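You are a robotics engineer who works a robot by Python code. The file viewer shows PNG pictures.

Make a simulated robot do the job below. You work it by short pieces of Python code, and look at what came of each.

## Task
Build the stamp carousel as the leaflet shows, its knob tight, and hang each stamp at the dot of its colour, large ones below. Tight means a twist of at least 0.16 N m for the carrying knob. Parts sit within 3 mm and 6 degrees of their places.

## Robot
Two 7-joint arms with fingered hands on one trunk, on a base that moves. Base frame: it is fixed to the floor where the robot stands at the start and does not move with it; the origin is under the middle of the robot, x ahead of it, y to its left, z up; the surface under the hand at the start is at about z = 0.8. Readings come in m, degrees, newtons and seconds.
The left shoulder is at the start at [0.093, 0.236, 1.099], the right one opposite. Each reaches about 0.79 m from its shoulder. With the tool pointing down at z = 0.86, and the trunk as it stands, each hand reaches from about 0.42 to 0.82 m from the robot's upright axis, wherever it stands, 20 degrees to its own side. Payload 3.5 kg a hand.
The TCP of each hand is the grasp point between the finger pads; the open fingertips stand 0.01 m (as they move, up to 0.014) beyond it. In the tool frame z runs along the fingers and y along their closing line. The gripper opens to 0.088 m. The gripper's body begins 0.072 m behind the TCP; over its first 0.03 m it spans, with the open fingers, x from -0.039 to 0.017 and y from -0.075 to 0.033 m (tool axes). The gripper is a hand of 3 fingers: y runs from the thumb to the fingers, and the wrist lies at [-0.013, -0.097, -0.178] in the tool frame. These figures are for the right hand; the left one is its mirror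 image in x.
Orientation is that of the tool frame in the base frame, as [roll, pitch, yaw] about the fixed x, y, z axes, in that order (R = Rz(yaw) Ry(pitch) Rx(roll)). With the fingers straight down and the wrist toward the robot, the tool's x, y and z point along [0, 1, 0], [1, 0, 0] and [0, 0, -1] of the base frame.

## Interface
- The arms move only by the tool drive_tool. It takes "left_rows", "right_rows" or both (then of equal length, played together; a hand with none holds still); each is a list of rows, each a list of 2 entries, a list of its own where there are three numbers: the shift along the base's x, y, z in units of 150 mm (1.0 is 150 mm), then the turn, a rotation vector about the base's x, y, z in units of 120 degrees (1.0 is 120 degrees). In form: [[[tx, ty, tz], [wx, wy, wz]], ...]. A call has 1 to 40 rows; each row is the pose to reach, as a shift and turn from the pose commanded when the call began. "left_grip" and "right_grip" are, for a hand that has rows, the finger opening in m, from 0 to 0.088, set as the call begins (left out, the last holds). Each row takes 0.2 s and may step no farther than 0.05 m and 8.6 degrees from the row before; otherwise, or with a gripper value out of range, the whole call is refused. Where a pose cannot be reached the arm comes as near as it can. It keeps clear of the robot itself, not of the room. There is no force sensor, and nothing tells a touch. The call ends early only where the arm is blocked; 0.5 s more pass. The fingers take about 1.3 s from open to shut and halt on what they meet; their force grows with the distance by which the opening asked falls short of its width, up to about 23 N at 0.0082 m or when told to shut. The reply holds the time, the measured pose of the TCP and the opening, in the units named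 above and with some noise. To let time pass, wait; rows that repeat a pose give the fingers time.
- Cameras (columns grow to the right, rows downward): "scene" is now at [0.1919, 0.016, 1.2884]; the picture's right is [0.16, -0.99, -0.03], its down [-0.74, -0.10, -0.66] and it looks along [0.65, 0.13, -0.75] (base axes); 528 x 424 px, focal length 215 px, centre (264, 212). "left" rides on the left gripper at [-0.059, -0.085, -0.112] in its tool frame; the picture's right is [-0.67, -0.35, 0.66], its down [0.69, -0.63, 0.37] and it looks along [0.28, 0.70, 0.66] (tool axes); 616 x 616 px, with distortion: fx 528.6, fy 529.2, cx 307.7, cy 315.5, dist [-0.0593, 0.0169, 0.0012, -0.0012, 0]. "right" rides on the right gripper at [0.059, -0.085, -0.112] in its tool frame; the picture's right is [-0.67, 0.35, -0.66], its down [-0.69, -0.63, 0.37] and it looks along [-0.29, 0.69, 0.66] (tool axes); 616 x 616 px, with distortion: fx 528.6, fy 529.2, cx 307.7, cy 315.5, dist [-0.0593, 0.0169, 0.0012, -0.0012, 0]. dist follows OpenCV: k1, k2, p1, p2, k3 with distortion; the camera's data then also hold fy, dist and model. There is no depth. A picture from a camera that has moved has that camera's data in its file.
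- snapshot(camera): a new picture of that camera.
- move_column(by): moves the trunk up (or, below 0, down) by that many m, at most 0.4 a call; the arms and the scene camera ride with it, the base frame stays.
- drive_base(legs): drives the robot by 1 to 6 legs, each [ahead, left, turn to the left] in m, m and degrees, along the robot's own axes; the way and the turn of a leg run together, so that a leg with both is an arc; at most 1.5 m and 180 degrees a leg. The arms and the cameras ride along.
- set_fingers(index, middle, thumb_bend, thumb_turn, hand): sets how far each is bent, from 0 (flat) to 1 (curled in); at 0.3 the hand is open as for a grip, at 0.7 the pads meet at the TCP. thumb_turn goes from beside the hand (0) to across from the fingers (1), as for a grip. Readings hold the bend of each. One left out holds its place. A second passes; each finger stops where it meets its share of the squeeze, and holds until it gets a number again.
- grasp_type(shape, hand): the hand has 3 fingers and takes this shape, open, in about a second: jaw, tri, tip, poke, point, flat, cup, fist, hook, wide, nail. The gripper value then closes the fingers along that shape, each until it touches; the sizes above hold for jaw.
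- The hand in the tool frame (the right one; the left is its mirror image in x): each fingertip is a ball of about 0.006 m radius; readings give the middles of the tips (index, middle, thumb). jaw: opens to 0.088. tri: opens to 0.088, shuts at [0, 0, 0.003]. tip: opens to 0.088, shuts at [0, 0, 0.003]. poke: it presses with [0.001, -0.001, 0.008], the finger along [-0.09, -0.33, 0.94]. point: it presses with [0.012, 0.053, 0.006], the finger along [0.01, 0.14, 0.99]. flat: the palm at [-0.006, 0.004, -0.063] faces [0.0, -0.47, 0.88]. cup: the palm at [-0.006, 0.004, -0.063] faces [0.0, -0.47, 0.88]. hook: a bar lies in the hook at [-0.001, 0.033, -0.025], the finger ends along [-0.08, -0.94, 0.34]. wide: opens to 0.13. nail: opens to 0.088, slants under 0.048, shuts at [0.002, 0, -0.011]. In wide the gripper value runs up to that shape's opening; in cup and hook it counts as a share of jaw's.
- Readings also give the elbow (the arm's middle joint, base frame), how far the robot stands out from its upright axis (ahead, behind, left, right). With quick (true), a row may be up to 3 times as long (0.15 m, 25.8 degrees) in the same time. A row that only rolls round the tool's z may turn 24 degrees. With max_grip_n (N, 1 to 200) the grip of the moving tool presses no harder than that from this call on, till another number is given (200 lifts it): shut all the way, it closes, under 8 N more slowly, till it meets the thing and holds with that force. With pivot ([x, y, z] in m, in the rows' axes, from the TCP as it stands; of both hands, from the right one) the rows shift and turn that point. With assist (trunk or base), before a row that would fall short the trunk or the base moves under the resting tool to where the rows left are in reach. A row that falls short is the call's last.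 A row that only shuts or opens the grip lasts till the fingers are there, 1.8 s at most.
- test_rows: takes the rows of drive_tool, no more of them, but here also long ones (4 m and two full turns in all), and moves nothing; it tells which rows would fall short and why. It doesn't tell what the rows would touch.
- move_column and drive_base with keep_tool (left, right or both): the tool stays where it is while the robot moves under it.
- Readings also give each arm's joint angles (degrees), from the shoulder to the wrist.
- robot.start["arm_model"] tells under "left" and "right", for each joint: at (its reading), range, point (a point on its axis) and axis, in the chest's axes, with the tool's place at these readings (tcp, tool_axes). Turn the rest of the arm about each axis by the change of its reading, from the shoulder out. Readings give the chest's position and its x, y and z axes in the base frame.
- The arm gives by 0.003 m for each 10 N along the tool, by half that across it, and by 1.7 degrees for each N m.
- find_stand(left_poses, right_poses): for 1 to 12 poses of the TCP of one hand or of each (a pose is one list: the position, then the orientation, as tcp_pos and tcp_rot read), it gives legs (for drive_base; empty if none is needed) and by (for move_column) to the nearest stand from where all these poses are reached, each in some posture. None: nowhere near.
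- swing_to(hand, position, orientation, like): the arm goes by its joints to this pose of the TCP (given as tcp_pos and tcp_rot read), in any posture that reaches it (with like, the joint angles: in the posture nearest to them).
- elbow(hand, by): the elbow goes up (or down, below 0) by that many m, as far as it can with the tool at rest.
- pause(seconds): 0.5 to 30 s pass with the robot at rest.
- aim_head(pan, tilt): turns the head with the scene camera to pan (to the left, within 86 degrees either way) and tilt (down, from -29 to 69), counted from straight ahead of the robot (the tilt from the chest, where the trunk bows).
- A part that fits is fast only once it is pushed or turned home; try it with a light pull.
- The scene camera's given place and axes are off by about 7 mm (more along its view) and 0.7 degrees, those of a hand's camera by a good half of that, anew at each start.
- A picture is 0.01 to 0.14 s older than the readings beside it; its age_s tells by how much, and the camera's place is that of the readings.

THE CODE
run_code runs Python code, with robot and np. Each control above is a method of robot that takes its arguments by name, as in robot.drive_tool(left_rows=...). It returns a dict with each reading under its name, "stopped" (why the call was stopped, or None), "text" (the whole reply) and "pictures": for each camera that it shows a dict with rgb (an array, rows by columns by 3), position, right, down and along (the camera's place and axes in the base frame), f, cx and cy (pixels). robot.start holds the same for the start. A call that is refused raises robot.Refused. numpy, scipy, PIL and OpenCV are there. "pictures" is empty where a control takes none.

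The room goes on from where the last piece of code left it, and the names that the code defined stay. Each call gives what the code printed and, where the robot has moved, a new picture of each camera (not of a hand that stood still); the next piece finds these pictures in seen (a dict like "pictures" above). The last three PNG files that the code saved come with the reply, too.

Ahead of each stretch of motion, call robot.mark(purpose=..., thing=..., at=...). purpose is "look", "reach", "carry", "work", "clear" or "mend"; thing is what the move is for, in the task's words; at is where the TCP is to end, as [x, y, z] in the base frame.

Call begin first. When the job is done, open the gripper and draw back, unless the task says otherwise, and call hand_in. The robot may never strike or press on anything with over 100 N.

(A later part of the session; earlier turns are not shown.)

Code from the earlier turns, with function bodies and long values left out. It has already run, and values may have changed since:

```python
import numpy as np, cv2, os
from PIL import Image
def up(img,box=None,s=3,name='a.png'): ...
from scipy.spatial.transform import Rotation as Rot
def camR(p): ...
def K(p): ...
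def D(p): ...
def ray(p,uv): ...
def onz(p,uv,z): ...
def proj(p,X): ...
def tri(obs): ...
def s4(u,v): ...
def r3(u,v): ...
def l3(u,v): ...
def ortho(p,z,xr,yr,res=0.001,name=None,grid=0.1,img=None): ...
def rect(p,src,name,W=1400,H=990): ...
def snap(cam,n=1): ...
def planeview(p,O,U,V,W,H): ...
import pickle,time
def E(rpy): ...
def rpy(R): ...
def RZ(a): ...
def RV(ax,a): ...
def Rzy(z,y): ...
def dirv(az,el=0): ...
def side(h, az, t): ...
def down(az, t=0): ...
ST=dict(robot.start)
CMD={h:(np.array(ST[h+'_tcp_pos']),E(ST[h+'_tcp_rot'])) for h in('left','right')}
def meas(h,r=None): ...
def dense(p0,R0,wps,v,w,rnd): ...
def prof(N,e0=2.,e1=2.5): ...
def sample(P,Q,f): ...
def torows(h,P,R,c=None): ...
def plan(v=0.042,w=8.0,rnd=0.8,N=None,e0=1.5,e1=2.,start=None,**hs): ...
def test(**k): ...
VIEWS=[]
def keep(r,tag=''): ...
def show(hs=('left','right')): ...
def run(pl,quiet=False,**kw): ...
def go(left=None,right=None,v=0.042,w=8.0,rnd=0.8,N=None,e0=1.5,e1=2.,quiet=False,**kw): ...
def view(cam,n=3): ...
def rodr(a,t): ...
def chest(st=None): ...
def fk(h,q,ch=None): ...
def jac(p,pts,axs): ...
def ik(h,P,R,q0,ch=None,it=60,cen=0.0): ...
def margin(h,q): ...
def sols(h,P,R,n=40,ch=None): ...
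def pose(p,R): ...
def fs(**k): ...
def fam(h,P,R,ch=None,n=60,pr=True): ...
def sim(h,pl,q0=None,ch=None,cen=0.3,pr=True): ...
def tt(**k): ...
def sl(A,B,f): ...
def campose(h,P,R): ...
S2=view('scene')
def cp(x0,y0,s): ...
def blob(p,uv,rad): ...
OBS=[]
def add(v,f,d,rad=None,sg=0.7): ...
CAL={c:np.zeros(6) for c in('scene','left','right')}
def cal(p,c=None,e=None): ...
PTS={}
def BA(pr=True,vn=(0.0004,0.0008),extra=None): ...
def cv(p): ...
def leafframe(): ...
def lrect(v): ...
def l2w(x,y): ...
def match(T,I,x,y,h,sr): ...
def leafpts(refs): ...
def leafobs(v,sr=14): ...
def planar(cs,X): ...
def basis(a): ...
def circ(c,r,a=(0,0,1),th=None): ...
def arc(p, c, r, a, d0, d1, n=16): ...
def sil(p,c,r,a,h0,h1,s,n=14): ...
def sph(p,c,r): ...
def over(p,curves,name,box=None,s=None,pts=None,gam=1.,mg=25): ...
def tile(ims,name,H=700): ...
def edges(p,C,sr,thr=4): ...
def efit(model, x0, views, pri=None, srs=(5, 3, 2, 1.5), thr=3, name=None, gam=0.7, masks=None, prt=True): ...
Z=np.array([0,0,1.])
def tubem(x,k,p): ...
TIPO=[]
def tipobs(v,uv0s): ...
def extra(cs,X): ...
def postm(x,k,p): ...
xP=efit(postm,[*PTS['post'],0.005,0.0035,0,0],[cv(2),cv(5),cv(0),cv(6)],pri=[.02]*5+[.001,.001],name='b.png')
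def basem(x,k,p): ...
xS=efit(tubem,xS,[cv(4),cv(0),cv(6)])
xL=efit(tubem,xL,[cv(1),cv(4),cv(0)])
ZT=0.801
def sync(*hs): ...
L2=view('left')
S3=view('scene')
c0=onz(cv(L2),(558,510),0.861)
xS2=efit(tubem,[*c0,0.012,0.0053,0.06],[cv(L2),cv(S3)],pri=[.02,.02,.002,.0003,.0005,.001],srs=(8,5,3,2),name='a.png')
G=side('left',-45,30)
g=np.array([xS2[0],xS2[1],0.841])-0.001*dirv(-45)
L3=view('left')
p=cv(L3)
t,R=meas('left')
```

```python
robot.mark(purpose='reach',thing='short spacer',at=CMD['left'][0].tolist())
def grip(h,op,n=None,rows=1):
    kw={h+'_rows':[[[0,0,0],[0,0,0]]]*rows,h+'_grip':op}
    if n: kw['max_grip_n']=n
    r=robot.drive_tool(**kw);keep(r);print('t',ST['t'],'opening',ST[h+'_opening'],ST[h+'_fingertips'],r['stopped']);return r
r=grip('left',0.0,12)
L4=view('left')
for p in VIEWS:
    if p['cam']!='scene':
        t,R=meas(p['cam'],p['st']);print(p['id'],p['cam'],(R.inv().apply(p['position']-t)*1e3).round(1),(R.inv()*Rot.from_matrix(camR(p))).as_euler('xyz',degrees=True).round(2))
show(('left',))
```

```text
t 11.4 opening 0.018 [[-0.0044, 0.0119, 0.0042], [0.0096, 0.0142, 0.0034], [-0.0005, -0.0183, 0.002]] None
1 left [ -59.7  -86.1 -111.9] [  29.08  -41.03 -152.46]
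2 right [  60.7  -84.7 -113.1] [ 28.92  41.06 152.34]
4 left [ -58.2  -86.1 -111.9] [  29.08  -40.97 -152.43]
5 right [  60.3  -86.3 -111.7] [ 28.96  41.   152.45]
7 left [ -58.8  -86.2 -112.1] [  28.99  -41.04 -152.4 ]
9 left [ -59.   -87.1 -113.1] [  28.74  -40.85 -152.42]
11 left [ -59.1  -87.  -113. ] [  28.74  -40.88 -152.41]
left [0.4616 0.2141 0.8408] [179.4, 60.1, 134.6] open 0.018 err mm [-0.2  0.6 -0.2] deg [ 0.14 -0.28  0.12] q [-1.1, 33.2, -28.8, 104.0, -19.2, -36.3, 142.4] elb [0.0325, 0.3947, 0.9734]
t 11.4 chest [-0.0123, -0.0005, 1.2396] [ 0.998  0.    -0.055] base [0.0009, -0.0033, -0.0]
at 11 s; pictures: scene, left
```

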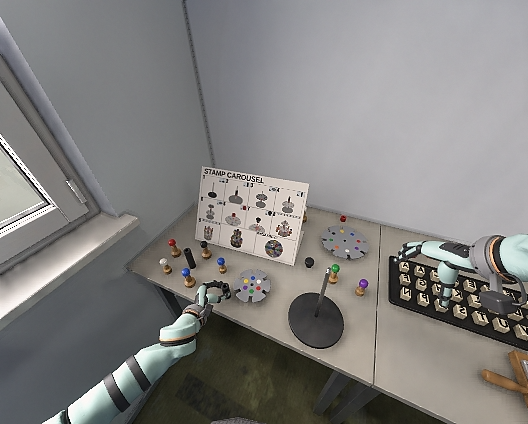

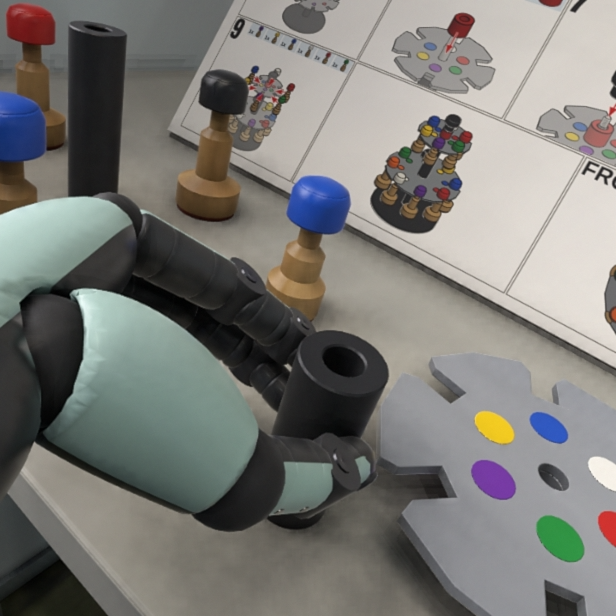

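```python
for v in(L3,): 
    print(leafobs(v['id']))
    for n in('Syellow','Sblue','Spurple','Sgreen','Sh'):
        OBS.append((v['id'],n,blob(v,proj(cv(v),PTS[n]),25 if n!='Sh' else 17),0.6 if n!='Sh' else 1.5))
sdp=BA(extra=extra)
def tubeT(hh,bottom=True,top=True,sp=(.002,None)):
    def m(x,k,p):
        c=np.array(x[:3]);a=np.array([x[3],x[4],1.]);a/=np.linalg.norm(a)
        cs=[sil(p,c,.012,a,-hh+.002,-.002,1,24),sil(p,c,.012,a,-hh+.002,-.002,-1,24)]
        if top: cs+=[arc(p,c-.0003*a,.0118,a,105,255),arc(p,c-.0003*a,.0057,a,0,345,20)]
        if bottom: cs+=[arc(p,c-(hh-.0005)*a,.012,a,-70,70)]
        return cs
    return m
def mintmask(p,dil=6):
    a=p['rgb'].astype(int);m=((a[...,1]-a[...,0]>14)&(a[...,2]-a[...,0]>8)&(a[...,1]>=a[...,2]-3)).astype(np.uint8)
    return cv2.dilate(m,np.ones((2*dil+1,2*dil+1),np.uint8))>0
x3=efit(tubeT(.06),[*xS2[:3],0,0],[cv(L3),cv(L2)],pri=[.02]*3+[.1,.1],srs=(8,5,3,2))
c0=onz(cv(L4),(344,361),x3[2])
x4=efit(tubeT(.06),[*c0,0,0],[cv(L4)],pri=[.02,.02,.001,.1,.1],srs=(8,5,3,2),name='a.png')
print(np.degrees(x4[3:]),(x4[:3]-x3[:3])*1e3)
```

```text
11
scene [-4.8 -2.5  4.2] [ 0.28 -0.43  0.21] sd [1.4 1.4 1.4] [0.11 0.11 0.1 ]
left [1.3 2.8 4.5] [-0.02  0.16  0.19] sd [0.6 0.6 1.4] [0.1 0.1 0.1]
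right [ 0.8  0.8 -3.6] [-0.67  0.11 -0.18] sd [0.7 0.7 1.4] [0.12 0.12 0.09]
0 scene 76 rms 0.15 e [ 0.1 -0.1 -0.2] [0.01 0.01 0.01] []
1 left 42 rms 0.14 e [ 0.1  0.2 -0.1] [-0.01  0.02  0.02] []
2 right 27 rms 0.13 e [-0.5  0.1 -0. ] [-0.01 -0.02  0.  ] []
4 left 18 rms 0.15 e [-0.1 -0.  -0. ] [ 0.01 -0.01 -0.01] []
5 right 30 rms 0.25 e [ 0.4  0.3 -0. ] [-0.02  0.02 -0.01] []
6 scene 76 rms 0.12 e [-0.1  0.   0.2] [-0.   -0.01 -0.  ] []
7 left 9 rms 0.24 e [-0.3 -0.2  0. ] [ 0.01 -0.02 -0.03] []
8 scene 53 rms 0.08 e [-0.1  0.   0.1] [-0.   -0.01 -0.01] []
9 left 16 rms 0.05 e [ 0.4 -0.2  0.2] [0.01 0.03 0.03] []
fit [0.4628 0.2135 0.8604 0.0041 0.0061] sd [0.1  0.04 0.08 3.64 1.25] n 152 med 0.46 inl 0.75
fit [ 0.4589  0.2107  0.8604 -0.0105  0.0002] sd [0.27 0.05 0.2  2.97 2.28] n 74 med 0.22 inl 0.76
[-0.6008  0.011 ] [-3.8369 -2.8037  0.0174]
at 11 s; pictures: a.png
```

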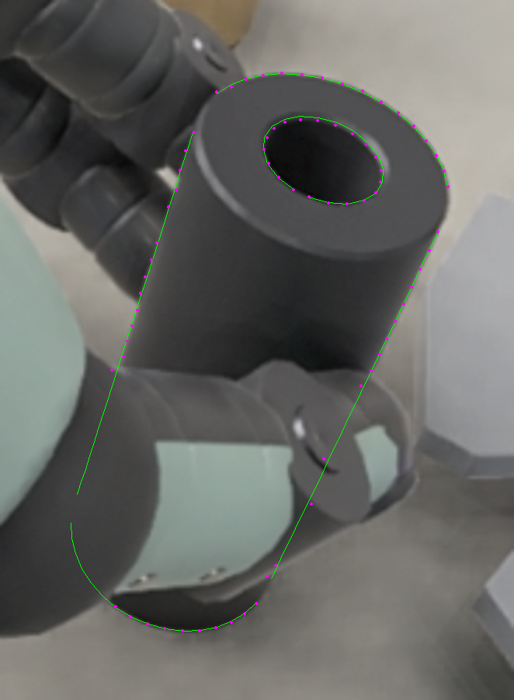

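```python
CT={}
def updCT():
    for h in('left','right'):
        ts=[];Rs=[]
        for p in VIEWS:
            if p['cam']==h and not p.get('noct'):
                t,R=meas(h,p['st']);ts.append(R.inv().apply(p['position']-t));Rs.append(R.inv()*Rot.from_matrix(camR(p)))
        CT[h]=(np.mean(ts,0),Rot.concatenate(Rs).mean())
updCT();print(CT['left'][0],CT['right'][0])
def tool(p):
    t,R=CT[p['cam']];Rt=Rot.from_matrix(camR(p))*R.inv();return p['position']-Rt.apply(t),Rt
def sync(*hs):
    for h in hs or CMD: CMD[h]=tool(robot.snapshot(camera=h)['pictures'][h]|{'cam':h})
def inhand(p,c,a=None):
    t,R=tool(p);return R.inv().apply(np.array(c)-t),(None if a is None else R.inv().apply(np.array(a)/np.linalg.norm(a)))
def align(a,b):
    a=np.array(a,float)/np.linalg.norm(a);b=np.array(b,float)/np.linalg.norm(b);c=np.cross(a,b);n=np.linalg.norm(c)
    return Rot.from_rotvec(c/max(n,1e-12)*np.arctan2(n,a@b))
def place(ih,c,R,up=Z):
    R2=align(R.apply(ih[1]),up)*R if ih[1] is not None else R
    return np.array(c)-R2.apply(ih[0]),R2
IH=inhand(L4,x4[:3],[x4[3],x4[4],1]);print(IH)
POST=np.array([xP[0],xP[1]-0.0003,xP[2]])
sync('left')
tg,Rg=place(IH,POST+[0,0,0.06+0.012],side('left',-85,30))
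p0=CMD['left'][0]
wl=[(p0+[0,0,0.06],None),([0.455,0.08,1.075],side('left',-70,30)),(tg+[0,0.02,0.012],Rg),(tg,Rg)]
tt(left=wl)
robot.mark(purpose='carry',thing='short spacer',at=tg.tolist())
r=go(left=wl,v=0.04,e1=3)
L5=view('left');R2=view('right');S5=view('scene')
print(tool(L5)[0]-tg)
```

```text
[-0.0589 -0.0865 -0.1124] [ 0.0605 -0.0855 -0.1124]
(array([-0.0173, -0.0033, -0.009 ]), array([-0.8631, -0.005 , -0.505 ]))
13 rows: every row is in reach
sim err max 0.0001 min margin [ 62.  32. 118.  13. 117.  77.  43.] end [ 32.   9. -29. 123.  44. -86. 106.]
14 rows
left [ 0.434  -0.0682  1.0989] [-179.2, 59.5, 95.7] open 0.0166 err mm [ 2.3 -0.5 -1.2] deg [0.15 0.13 0.01] q [46.3, 29.6, -46.0, 124.2, 42.1, -74.8, 129.9] elb [0.2609, 0.3413, 1.0634]
t 14.7 chest [-0.0116, -0.0009, 1.2396] [ 0.998  0.    -0.056] base [0.0009, -0.0033, -0.0]
[ 0.0008 -0.     -0.0012]
at 15 s; pictures: scene, left
```

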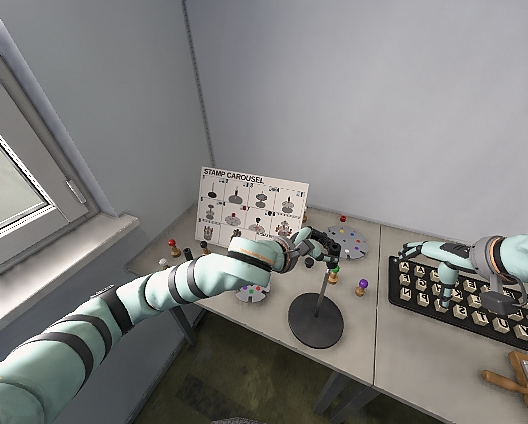

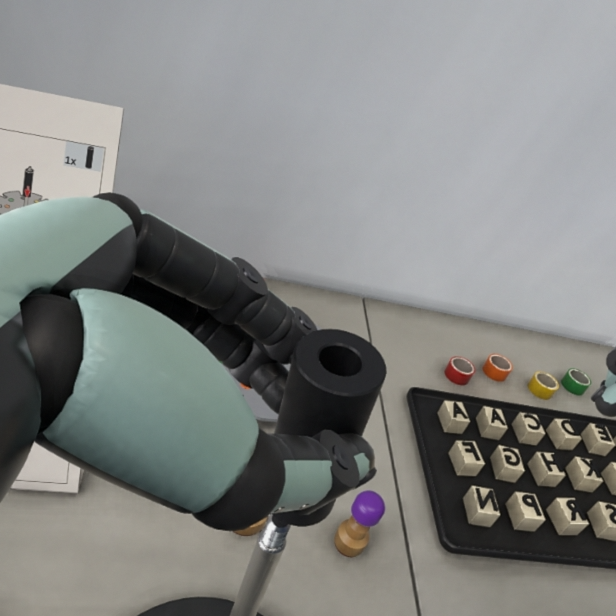

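```python
print(leafobs(L5['id']),leafobs(R2['id']),leafobs(S5['id']))
t,R=tool(L5);c=t+R.apply(IH[0]);a=R.apply(IH[1])
x5=efit(tubeT(.06),[*c,a[0]/a[2],a[1]/a[2]],[cv(L5),cv(R2)],pri=[.02,.02,.02,.1,.1],srs=(10,6,3,2),name='a.png')
xP2=efit(postm,xP,[cv(L5),cv(R2),cv(2)],pri=[.02]*3+[.0002,.0002,.001,.001],name='b.png')
Image.fromarray(R2['rgb']).save('c.png')
```

```text
1 18 43
fit [ 0.4303 -0.0685  1.118  -0.012   0.0688] sd [0.15 0.12 0.12 3.42 3.15] n 96 med 0.33 inl 0.64
fit [ 0.4296 -0.0687  1.0473  0.005   0.0034  0.0007  0.0059] sd [0.07 0.05 0.17 0.04 0.11 0.81 0.86] n 132 med 0.28 inl 0.91
at 15 s; pictures: a.png, b.png, c.png
```

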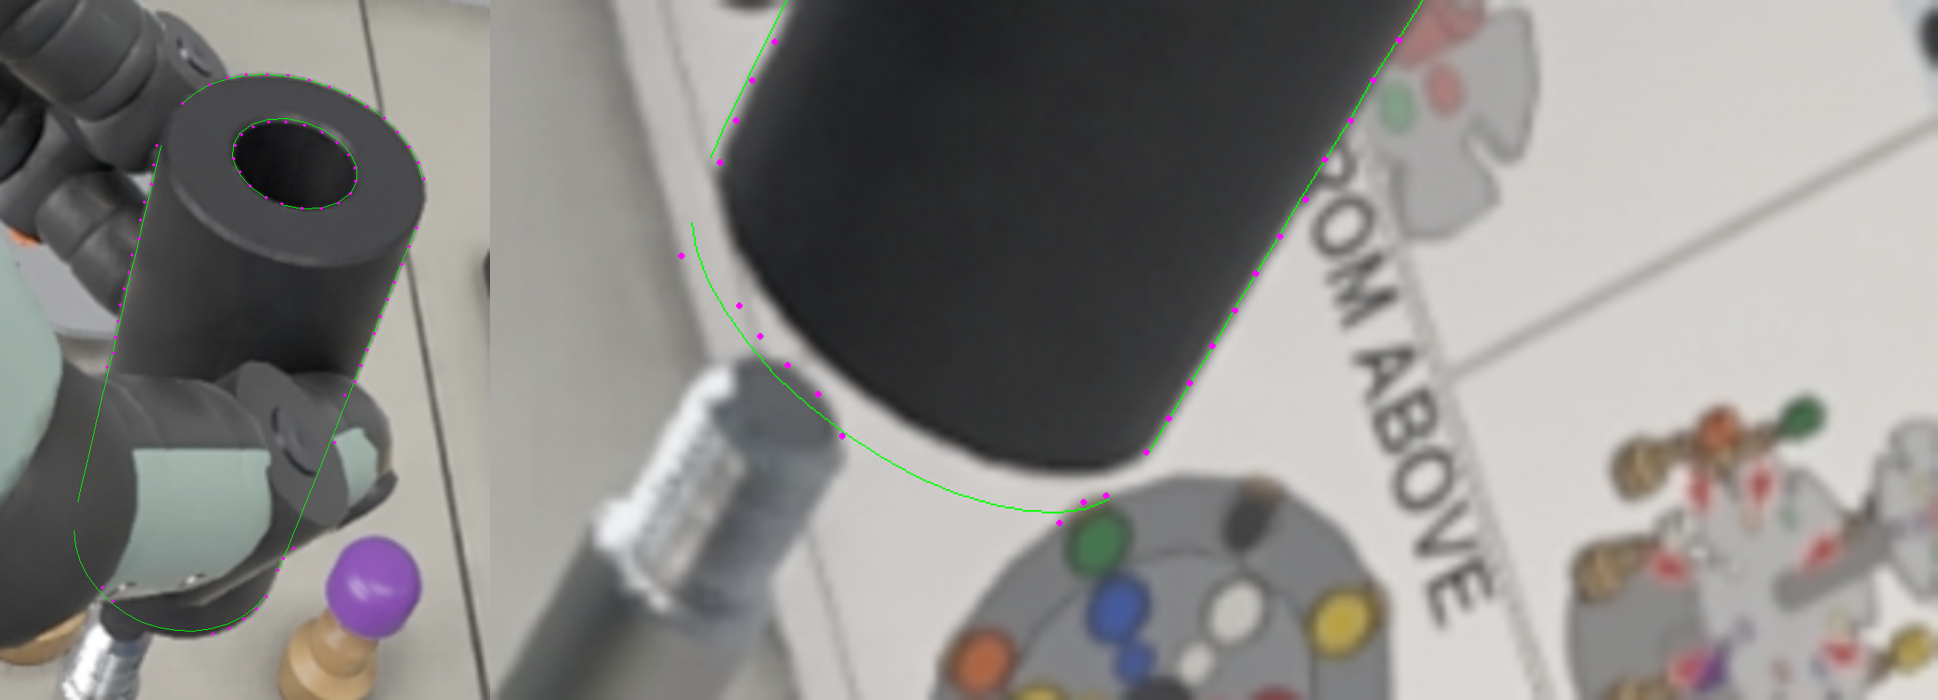

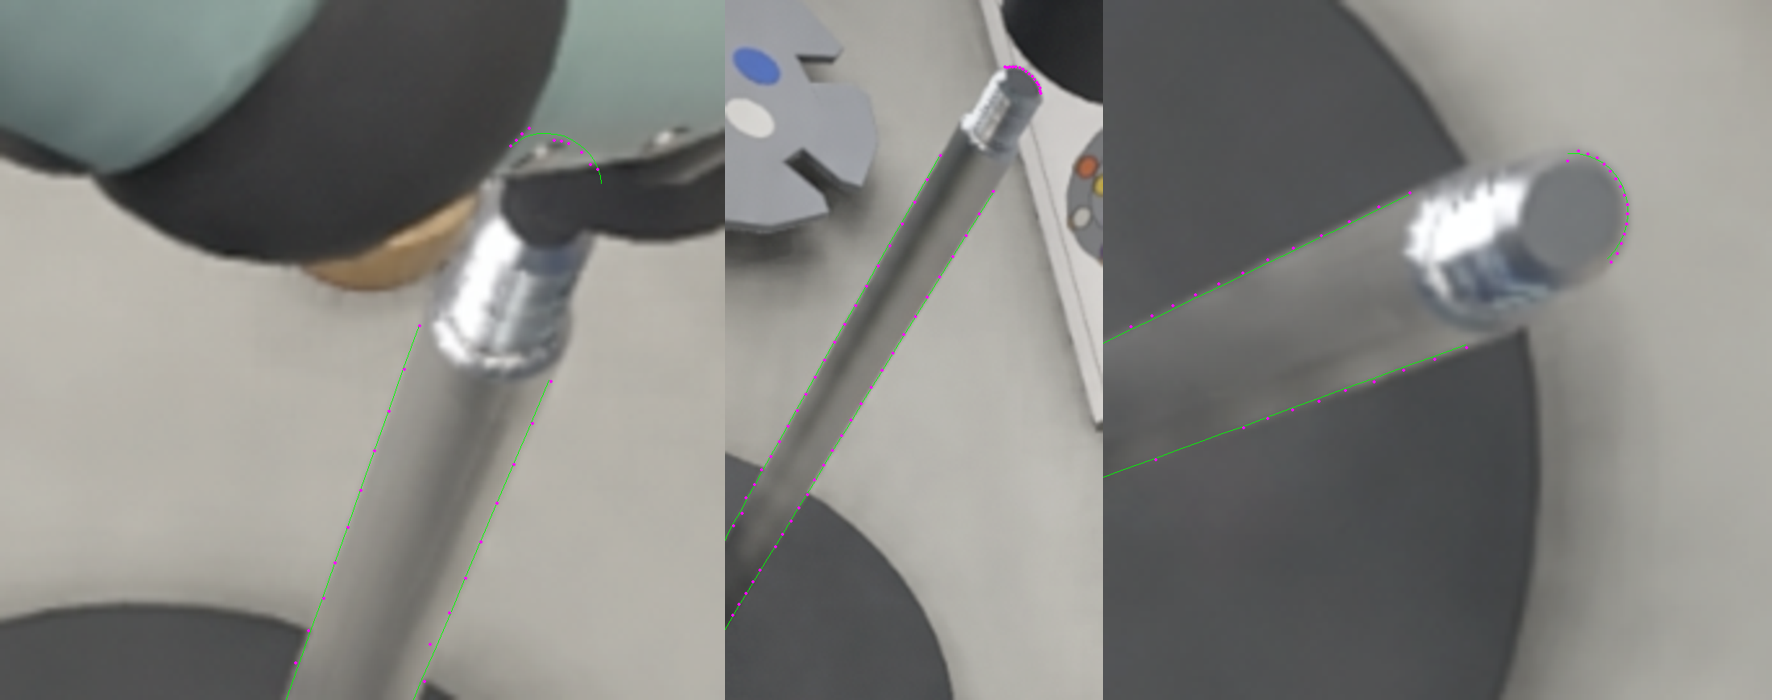

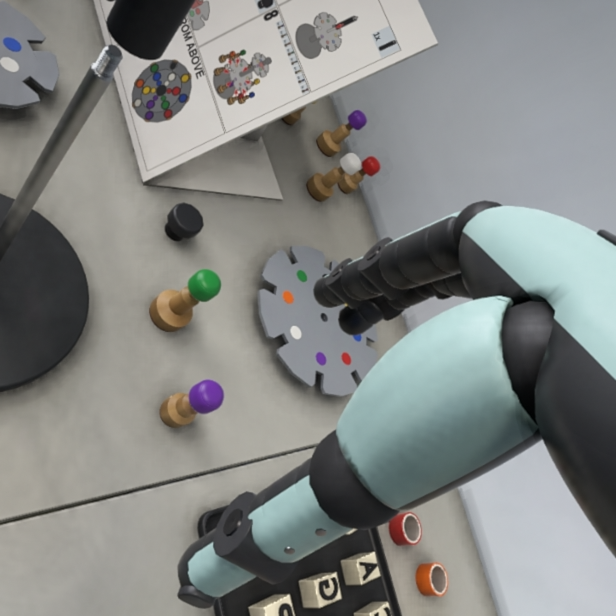

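```python
def dome(p,c,r,b,a,d0=100,d1=260,n=18):
    u,w,a=basis(a);M=np.c_[u*r,w*r,a*b];C=np.linalg.solve(M,p['position']-c);d=np.linalg.norm(C);e=C/d
    f=np.array([0,0,1.])-e*e[2];f/=np.linalg.norm(f);g=np.cross(e,f);th=np.radians(np.linspace(d0,d1,n)-180)
    return c+(e/d+np.sqrt(1-1/d**2)*(np.cos(th)[:,None]*f+np.sin(th)[:,None]*g))@M.T
# shape: rf,hf,rhand,z0hand,z1hand,rneck,zhead,rhead,hcyl,b
SH={'L':np.array([.018,.014,.008,.021,.045,.004,.056,.012,.011,.006]),'S':np.array([.013,.013,.008,.019,.029,.004,.040,.012,.011,.006])}
def stampc(p,c,a,s,full=False,parts='fhH'):
    a=np.array(a,float);a/=np.linalg.norm(a);c=np.array(c,float);rf,hf,rh,z0,z1,rn,zh,rH,hc,b=s;cs=[]
    if 'f' in parts: cs+=[arc(p,c+a*.0005,rf,a,-75,75,12)]+[sil(p,c,rf,a,.003,hf-.001,k,5) for k in(1,-1)]
    if 'h' in parts: cs+=[sil(p,c,rh,a,z0+(z1-z0)*.3,z1-.001,k,6) for k in(1,-1)]
    if 'H' in parts: cs+=[sil(p,c,rH,a,zh+.002,zh+hc-.001,k,5) for k in(1,-1)]+[arc(p,c+a*zh,rH-.0007,a,-70,70,12),dome(p,c+a*(zh+hc),rH,b,a)]
    if full: cs+=[arc(p,c+a*hf,rf,a,-80,80,12),arc(p,c+a*z0,rh,a,-70,70,8),arc(p,c+a*z1,rh,a,-70,70,8)]+[sil(p,c,rn,a,z1+.004,z1+.006,k,3) for k in(1,-1)]
    return cs
def sm(x,k,p): return stampc(p,x[:3],Z,x[3:],True)
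cb=tri([(cv(1),(441.5,388)),(cv(4),(394,263)),(cv(9),(224,92))])[0];cs_=tri([(cv(1),(581.5,374)),(cv(4),(483,399)),(cv(9),(319,206))])[0];print(cb,cs_)
SH['L'][6]=cb[2]-ZT-.008;SH['S'][6]=cs_[2]-ZT-.008
xk=efit(sm,[cb[0],cb[1],ZT,*SH['L']],[cv(4),cv(7),cv(9)],pri=[.005]*13,srs=(8,6,4,3,2),name='a.png')
xb=efit(sm,[cs_[0],cs_[1],ZT,*SH['S']],[cv(4),cv(7),cv(9)],pri=[.005]*13,srs=(8,6,4,3,2),name='b.png')
```

```text
[0.6068 0.336  0.8677] [0.5509 0.2541 0.8553]
fit [0.6079 0.3364 0.8005 0.0177 0.0154 0.0087 0.0205 0.0434 0.0048 0.0592 0.0122 0.0104 0.0077] sd [0.22 0.09 0.18 0.08 0.12 0.07 0.15 0.15 0.08 0.15 0.06 0.32 0.37] n 316 med 0.17 inl 0.91
code19:13: RuntimeWarning: invalid value encountered in arccos
  a=np.array(a,float);a/=np.linalg.norm(a);u=p['position']-c;u=u-a*(u@a);d=np.linalg.norm(u);u/=d;w=np.cross(a,u);th=s*np.arccos(r/d)
fit [0.5516 0.2541 0.8011 0.0133 0.0151 0.0089 0.0203 0.0312 0.0048 0.0468 0.0123 0.0109 0.0074] sd [0.16 0.03 0.18 0.06 0.13 0.04 0.15 0.15 0.06 0.15 0.05 0.34 0.43] n 310 med 0.18 inl 0.86
at 15 s; pictures: a.png, b.png
```

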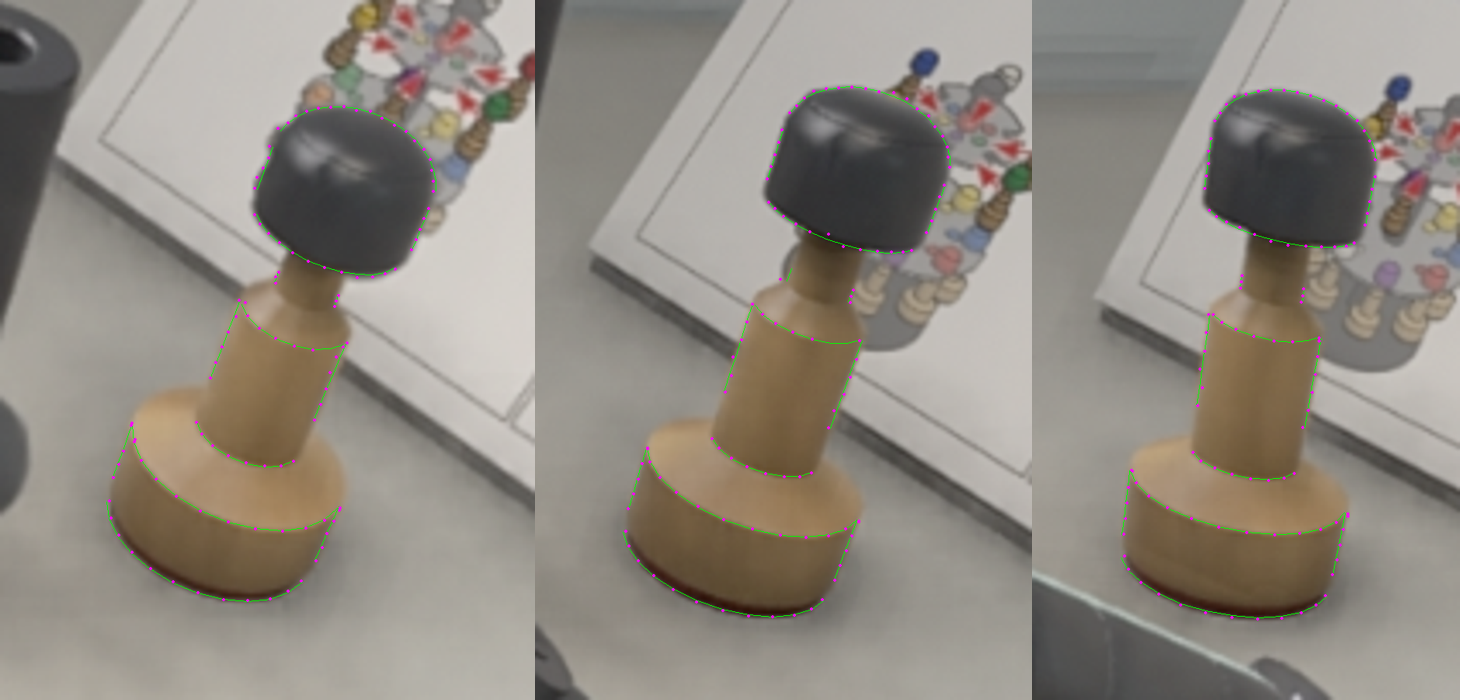

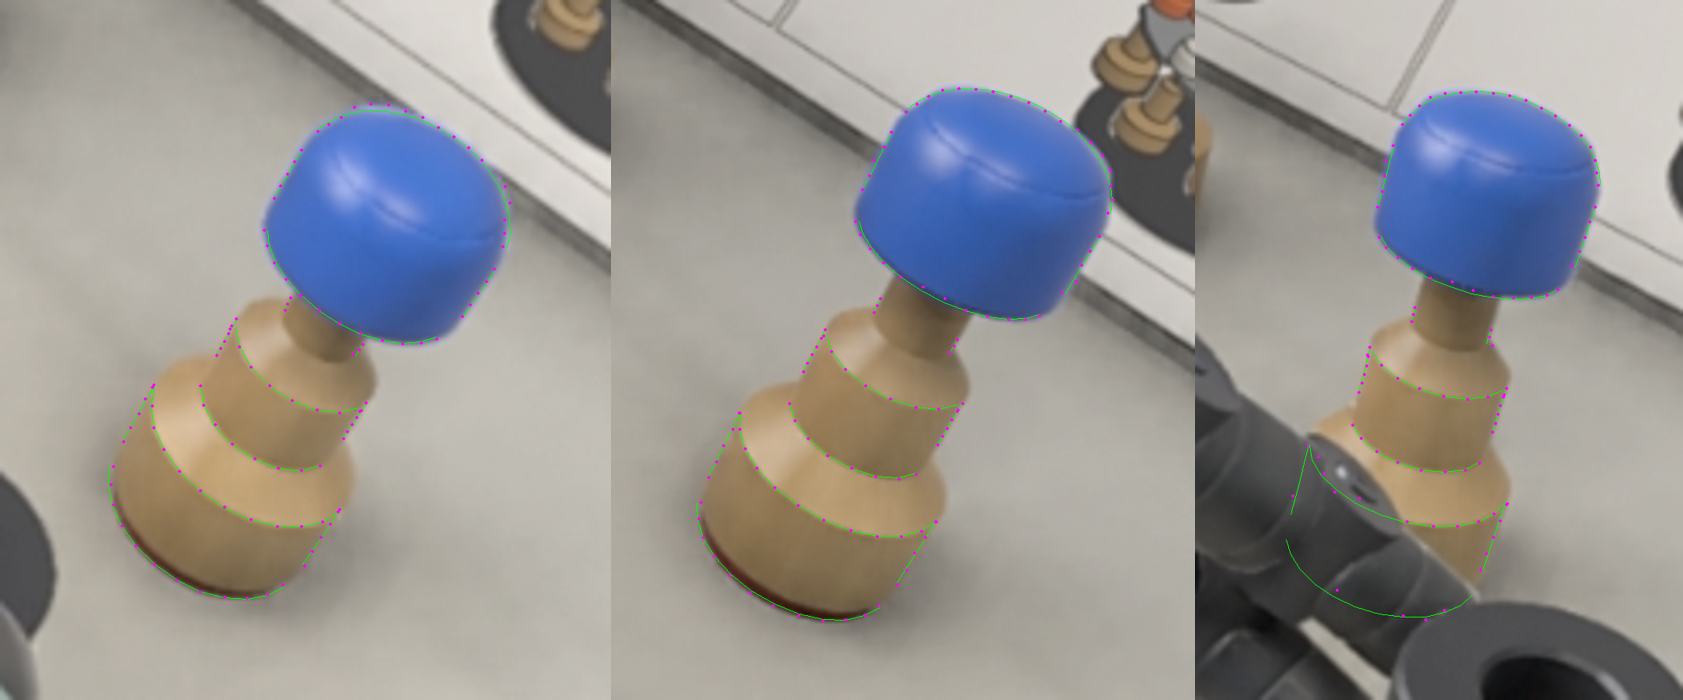

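```python
SH['L']=np.array([.0179,.0153,.0089,.0204,.0434,.0049,.0591,.0124,.0106,.0076]);SH['S']=np.array([.0134,.0151,.0089,.0203,.0313,.0049,.0470,.0124,.0106,.0076])
EM={}
def em(n,model,x,vs,pri,sg=1.0): EM[n]=dict(model=model,x=np.array(x,float),x0=np.array(x,float),vs=[v if isinstance(v,int) else v['id'] for v in vs],pri=np.array(pri,float),sg=sg)
def BA2(srs=(4,2),vn=(0.0003,0.0005),pr=True):
    from collections import Counter
    cnt=Counter(o[1] for o in OBS);obs=[o for o in OBS if cnt[o[1]]>1];names=sorted({o[1] for o in obs})
    vs=sorted({o[0] for o in obs}|{v for e in EM.values() for v in e['vs']});cams=['scene','left','right']
    ix={};x=[];mu=[];sg=[]
    def reg(k,v,m,s): ix[k]=np.arange(len(x),len(x)+len(v));x.extend(v);mu.extend(m);sg.extend(s)
    for c in cams: reg(c,CAL[c],[0]*6,[.005]*3+[.008]*3 if c=='scene' else [.003]*3+[.005]*3)
    for v in vs: reg(v,VIEWS[v].get('e',np.zeros(6)),[0]*6,[vn[0]]*3+[vn[1]]*3)
    for n in names:
        X=PTS[n] if n in PTS else tri([(cv(o[0]),o[2]) for o in obs if o[1]==n])[0];reg('p'+n,X,X,[1.]*3)
    for n,e in EM.items(): reg('m'+n,e['x'],e['x0'],e['pri'])
    reg('zt',[ZT],[ZT],[.01]);reg('tipoff',[0,0,0],[0,0,0],[.0007]*3)
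    x=np.array(x,float);mu=np.array(mu,float);sg=np.array(sg)
    def C(v,z): return cal(VIEWS[v],z[:6],z[6:12])
    for sr in srs:
        bl=[]
        for n,e in EM.items():
            for k,v in enumerate(e['vs']):
                ii=np.r_[ix[VIEWS[v]['cam']],ix[v],ix['m'+n]];p=C(v,x[ii])
                q,nn,ok=[np.concatenate(a) for a in zip(*[edges(p,c,sr*(0.6 if p['cam']=='scene' and sr>2 else 1),4) for c in e['model'](x[ii][12:],k,p)])]
                def f(z,e=e,k=k,v=v,q=q,nn=nn,ok=ok):
                    p=C(v,z);return (((proj(p,np.concatenate(e['model'](z[12:],k,p)))-q)*nn).sum(1))[ok]/0.5
                bl.append((ii,f,1/e['sg']/2,max(1,sr/2),(n,v)))
            if n.startswith('st_'): bl.append((np.r_[ix['m'+n][2],ix['zt']],lambda z:np.array([(z[0]-z[1])/.0002]),1,100,None))
        for v,k,c,uv in TIPO:
            p=VIEWS[v];t,R=tool(p);f0=np.array(p['st'][p['cam']+'_fingertips'][k]);s=np.array([-1 if p['cam']=='left' else 1,1,1])
            bl.append((np.r_[ix[p['cam']],ix['tipoff']],lambda z,p=p,t=t,R=R,f0=f0,uv=uv,s=s:(proj(cal(p,z[:6]),t+R.apply(f0+s*z[6:]))-uv)/2.5,1,100,None))
        pl=['p'+n for n in names]
        for it in range(4):
            H=np.diag(1/sg**2);g=(x-mu)/sg**2;rep={}
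            def acc(ii,J,r,w): 
                H[np.ix_(ii,ii)]+=(J.T*w)@J;g[ii]+=(J.T*w)@r
            for ii,f,wt,sc,tag in bl:
                z=x[ii];r=f(z)
                if not len(r): continue
                J=np.array([(f(z+1e-6*np.eye(len(z))[j])-r)/1e-6 for j in range(len(z))]).T
                acc(ii,J,r,wt**2/(1+(r/sc)**2))
                if tag: rep[tag]=np.median(np.abs(r))*.5
            for v in vs:
                ov=[o for o in obs if o[0]==v]
                if not ov: continue
                iv=np.r_[ix[VIEWS[v]['cam']],ix[v]];X=np.array([x[ix['p'+o[1]]] for o in ov]);uv=np.array([o[2] for o in ov]);s_=np.array([o[3] for o in ov])[:,None]
                p=C(v,x[iv]);u0=proj(p,X);Jc=np.stack([(proj(C(v,x[iv]+1e-6*np.eye(12)[j]),X)-u0)/1e-6 for j in range(12)],-1);Jp=np.stack([(proj(p,X+1e-6*np.eye(3)[j])-u0)/1e-6 for j in range(3)],-1)
                for j,o in enumerate(ov):
                    r=(u0[j]-uv[j])/s_[j];acc(np.r_[iv,ix['p'+o[1]]],np.c_[Jc[j],Jp[j]]/s_[j],r,np.ones(2)/(1+(r@r)/4))
                rep[('pts',v)]=np.median(np.abs(u0-uv))
            lf=[n for n in names if n.startswith('lf')];A=np.array([x[ix['p'+n]] for n in lf]);m=A.mean(0);U,S_,Vt=np.linalg.svd(A-m,full_matrices=False);B=np.c_[np.ones(len(A)),(A-m)@Vt[:2].T];Pm=np.eye(len(A))-B@np.linalg.pinv(B)
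            acc(np.concatenate([ix['p'+n] for n in lf]),np.kron(Pm,Vt[2][None])/.0002,(A-m)@Vt[2]/.0002,1)
            for gname in 'BS':
                ii=np.array([ix['p'+n][2] for n in names if n[0]==gname and n[1:] in('green','purple','orange','white','red','blue','yellow','black')]);Pm=np.eye(len(ii))-1/len(ii);acc(ii,Pm/.0002,Pm@x[ii]/.0002,1)
            x=x-np.linalg.solve(H,g)
    sd=np.sqrt(np.diag(np.linalg.inv(H)))
    for c in cams:
        CAL[c]=x[ix[c]].copy()
        if pr: print(c,(CAL[c][:3]*1e3).round(1),np.degrees(CAL[c][3:]).round(2),'sd',(sd[ix[c]][:3]*1e3).round(1),np.degrees(sd[ix[c]][3:]).round(2))
    for v in vs: VIEWS[v]['e']=x[ix[v]].copy()
    for n in names: PTS[n]=x[ix['p'+n]].copy()
    for n,e in EM.items():
        e['x']=x[ix['m'+n]].copy()
        if pr: print(n,e['x'],[round(rep.get((n,v),-1),2) for v in e['vs']])
    if pr: print('zt',x[ix['zt']],'tipoff',x[ix['tipoff']]*1e3);print({v:(round(np.abs(VIEWS[v]['e'][:3]).max()*1e3,1),round(np.degrees(np.abs(VIEWS[v]['e'][3:]).max()),2),round(rep.get(('pts',v),-1),2)) for v in vs})
    return x[ix['zt']][0]
def smodel(sz,full=False,parts='fhH'): return lambda x,k,p: stampc(p,x[:3],Z,SH[sz],full and p['cam']!='scene',parts)
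STP={}
def sfit(n,sz,xy,vs,name=None,srs=(8,5,3,2)):
    x=efit(smodel(sz),[xy[0],xy[1],ZT],[cv(v) for v in vs],pri=[.02,.02,.001],srs=srs,name=name);STP[n]=x;return x
def headxy(v,uv,sz): return onz(cv(v),uv,ZT+SH[sz][6]+.008)[:2]
for n,sz,xy,vs in[('Lblack','L',xk,[1,4,7,9]),('Sblue','S',xb,[1,4,7,9]),('Lgreen','L',headxy(5,(205,286),'L'),[2,5,0]),('Spurple','S',headxy(5,(207,397),'S'),[5,L5['id'],R2['id'],0]),('Lred','L',headxy(7,(185,66),'L'),[4,7,9,0])]:
    print(n,end=' ');x=sfit(n,sz,xy,vs,'a.png' if n=='Spurple' else None);em('st_'+n,smodel(sz),x,vs,[.02]*3)
def postv(x,k,p): return postm([x[0],x[1],x[2],.005,x[3],0,0],k,p)[:2 if p['id']==L5['id'] else 3]
em('post',postv,[*xP2[:3],.0036],[2,5,0,6,L5['id'],R2['id']],[.02,.02,.02,.0003])
em('tubeL',lambda x,k,p:tubeT(.09,bottom=k==0)([*x,0,0],k,p),xL[:3],[1,4,7,9],[.02]*3)
x5=efit(tubeT(.06),x5+[0,0,0.0012,0,0],[cv(L5),cv(R2)],pri=[.02,.02,.02,.1,.1],srs=(8,6))
em('held',tubeT(.06),x5,[L5,R2],[.02,.02,.02,.1,.1])
OBS+=[(L5['id'],'TR',np.array([123.5,107.]),1.5),(L5['id'],'BR',np.array([78.,492.]),1.5)]
for n in('Bgreen','Borange','Bwhite','Bpurple','Bred'): OBS.append((R2['id'],n,blob(R2,proj(cv(R2),PTS[n]),7),.3))
t0=time.time();ZT=BA2(srs=(8,5,3,2));print(time.time()-t0)
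tile([over(cv(v),tubeT(.06)(EM['held']['x'],0,cv(v))+postv(EM['post']['x'],0,cv(v))[2:],None,gam=.7) for v in(L5,R2)],'b.png')
```

```text
Lblack fit [0.6084 0.3366 0.8003] sd [0.13 0.06 0.07] n 296 med 0.37 inl 0.84
Sblue fit [0.5517 0.2541 0.8011] sd [0.1  0.03 0.07] n 272 med 0.28 inl 0.80
Lgreen fit [ 0.5718 -0.1282  0.8016] sd [0.16 0.07 0.23] n 212 med 0.27 inl 0.85
Spurple fit [ 0.5355 -0.2122  0.8031] sd [0.14 0.08 0.24] n 265 med 0.31 inl 0.76
Lred fit [0.5999 0.4586 0.7996] sd [0.25 0.24 0.12] n 257 med 0.36 inl 0.81
fit [ 0.4276 -0.0666  1.12   -0.0645  0.105 ] sd [0.13 0.09 0.08 2.56 2.6 ] n 110 med 0.82 inl 0.44
scene [-4.8 -2.1  5.5] [ 0.29 -0.41  0.46] sd [0.8 1.  0.7] [0.07 0.06 0.04]
left [1.3 2.9 6.6] [0.09 0.15 0.42] sd [0.4 0.4 0.7] [0.05 0.05 0.04]
right [-0.1  2.1 -1.9] [-0.67  0.06  0.07] sd [0.4 0.5 0.7] [0.05 0.05 0.05]
st_Lblack [0.6109 0.3376 0.7988] [np.float64(0.4), np.float64(0.19), np.float64(0.27), np.float64(0.31)]
st_Sblue [0.5539 0.255  0.799 ] [np.float64(0.25), np.float64(0.22), np.float64(0.22), np.float64(0.26)]
st_Lgreen [ 0.5727 -0.1282  0.7988] [np.float64(0.21), np.float64(0.26), np.float64(0.23)]
st_Spurple [ 0.5369 -0.212   0.7987] [np.float64(0.23), np.float64(0.21), np.float64(0.29), np.float64(0.18)]
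st_Lred [0.6024 0.4598 0.7987] [np.float64(0.28), np.float64(0.38), np.float64(0.31), np.float64(0.21)]
post [ 0.43   -0.0689  1.0453  0.0034] [np.float64(0.24), np.float64(0.33), np.float64(0.18), np.float64(0.17), np.float64(0.29), np.float64(0.22)]
tubeL [0.5564 0.3729 0.8887] [np.float64(0.35), np.float64(0.37), np.float64(0.41), np.float64(0.4)]
held [ 0.431  -0.0688  1.1183 -0.0123  0.0609] [np.float64(0.17), np.float64(0.18)]
zt [0.7988] tipoff [-0.0029 -0.4043  0.539 ]
{0: (np.float64(0.1), np.float64(0.01), np.float64(0.05)), 1: (np.float64(0.3), np.float64(0.03), np.float64(0.03)), 2: (np.float64(0.3), np.float64(0.03), np.float64(0.04)), 4: (np.float64(0.1), np.float64(0.01), np.float64(0.03)), 5: (np.float64(0.5), np.float64(0.02), np.float64(0.03)), 6: (np.float64(0.1), np.float64(0.01), np.float64(0.05)), 7: (np.float64(0.4), np.float64(0.03), np.float64(0.04)), 8: (np.float64(0.0), np.float64(0.0), np.float64(0.05)), 9: (np.float64(0.5), np.float64(0.01), np.float64(0.05)), 12: (np.float64(0.4), np.float64(0.02), np.float64(0.3)), 13: (np.float64(0.3), np.float64(0.01), np.float64(0.02)), 14: (np.float64(0.0), np.float64(0.0), np.float64(0.05))}
4.277983665466309
at 15 s; pictures: a.png, b.png
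```

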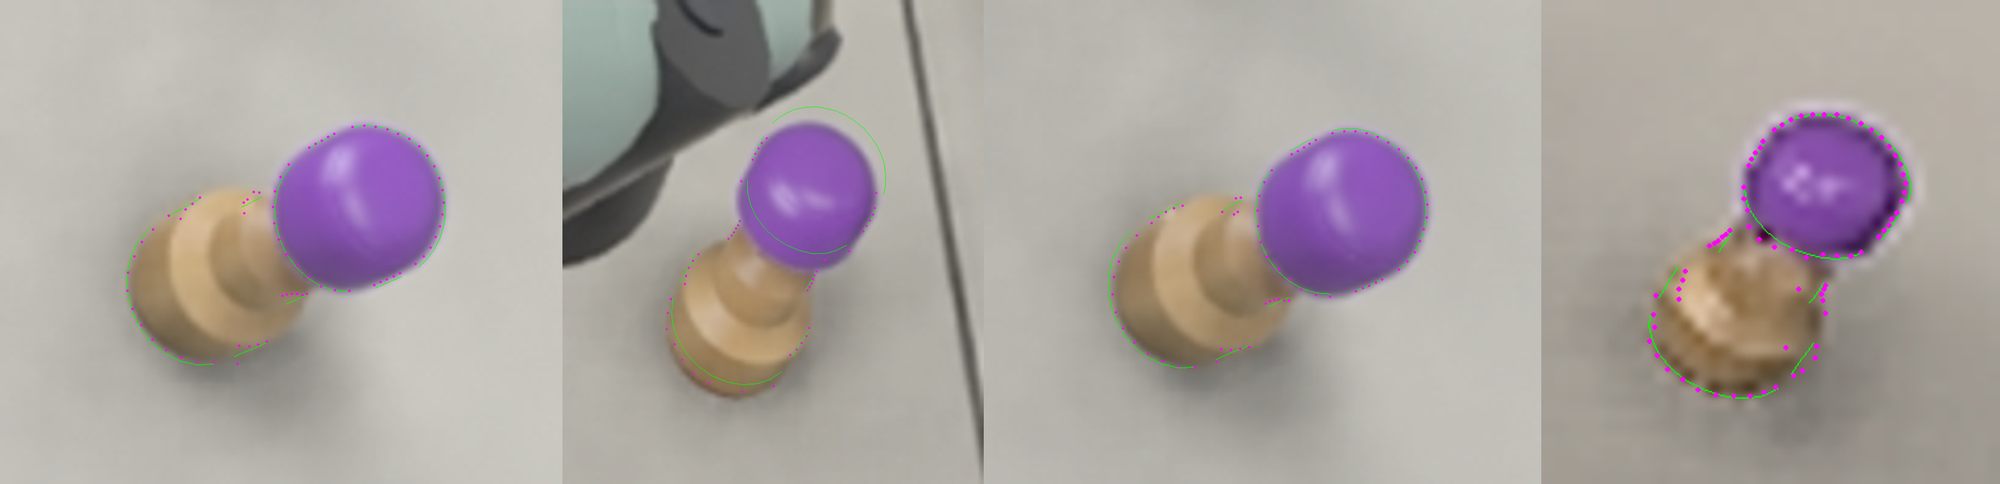

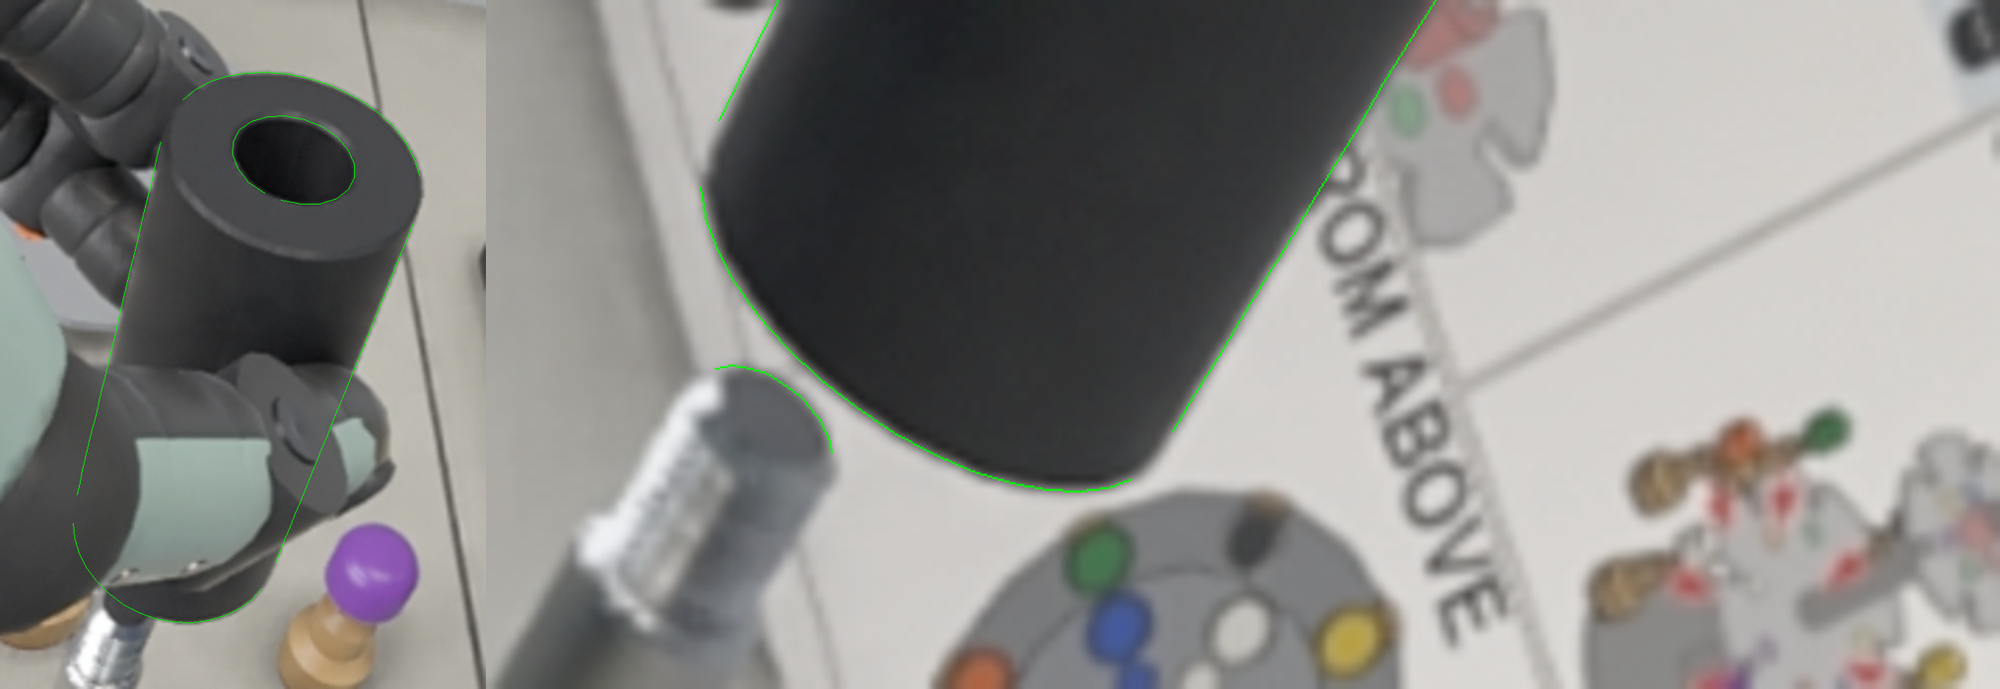

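```python
x5=EM['held']['x'];POST=EM['post']['x'][:3].copy()
IH=inhand(L5,x5[:3],[x5[3],x5[4],1]);sync('left')
tg,Rg=place(IH,POST+[0,0,0.06+0.003],CMD['left'][1])
r=go(left=[(tg,Rg)],N=3)
L6=view('left');R3=view('right')
def heldtube(vl,vs,hh,name='a.png',bottom=True):
    t,R=tool(vl);c=t+R.apply(IH[0]);a=R.apply(IH[1])
    x=efit(tubeT(hh,bottom),[*c,a[0]/a[2],a[1]/a[2]],[cv(v) for v in vs],pri=[.005,.005,.005,.1,.1],srs=(8,5,3,2),name=name)
    a=np.array([x[3],x[4],1]);a/=np.linalg.norm(a)
    print('top off',((x[:3]-POST)*1e3).round(1),'bottom off',((x[:3]-hh*a-POST)*1e3).round(1),'tilt',np.degrees(x[3:]).round(1));return x
x6=heldtube(L6,[L6,R3],.06)
def postfit(vs,name=None,z=(-0.2,-0.022)):
    m=lambda x,k,p:[sil(p,np.array([x[0],x[1],POST[2]]),.005,Z,*z,s,30) for s in(1,-1)]
    return efit(m,POST[:2],[cv(v) for v in vs],pri=[.005,.005],name=name)
postfit([L6,R3],'b.png')
```

```text
3 rows
left [ 0.4321 -0.067   1.089 ] [-178.8, 56.1, 95.7] open 0.0162 err mm [ 0.7 -0.4  0. ] deg [-0.09 -0.16 -0.48] q [47.3, 30.0, -47.1, 123.8, 44.3, -77.4, 129.4] elb [0.2672, 0.3352, 1.0674]
t 16.2 chest [-0.0116, -0.0009, 1.2396] [ 0.998  0.    -0.056] base [0.0009, -0.0033, -0.0]
fit [ 0.4331 -0.0679  1.1057  0.0447 -0.0278] sd [0.11 0.08 0.1  2.15 2.35] n 105 med 0.31 inl 0.71
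top off [ 3.1  0.9 60.4] bottom off [0.4 2.6 0.5] tilt [ 2.6 -1.6]
fit [ 0.4315 -0.0677] sd [0.06 0.05] n 71 med 0.22 inl 0.97
at 16 s; pictures: scene, left, a.png, b.png
```

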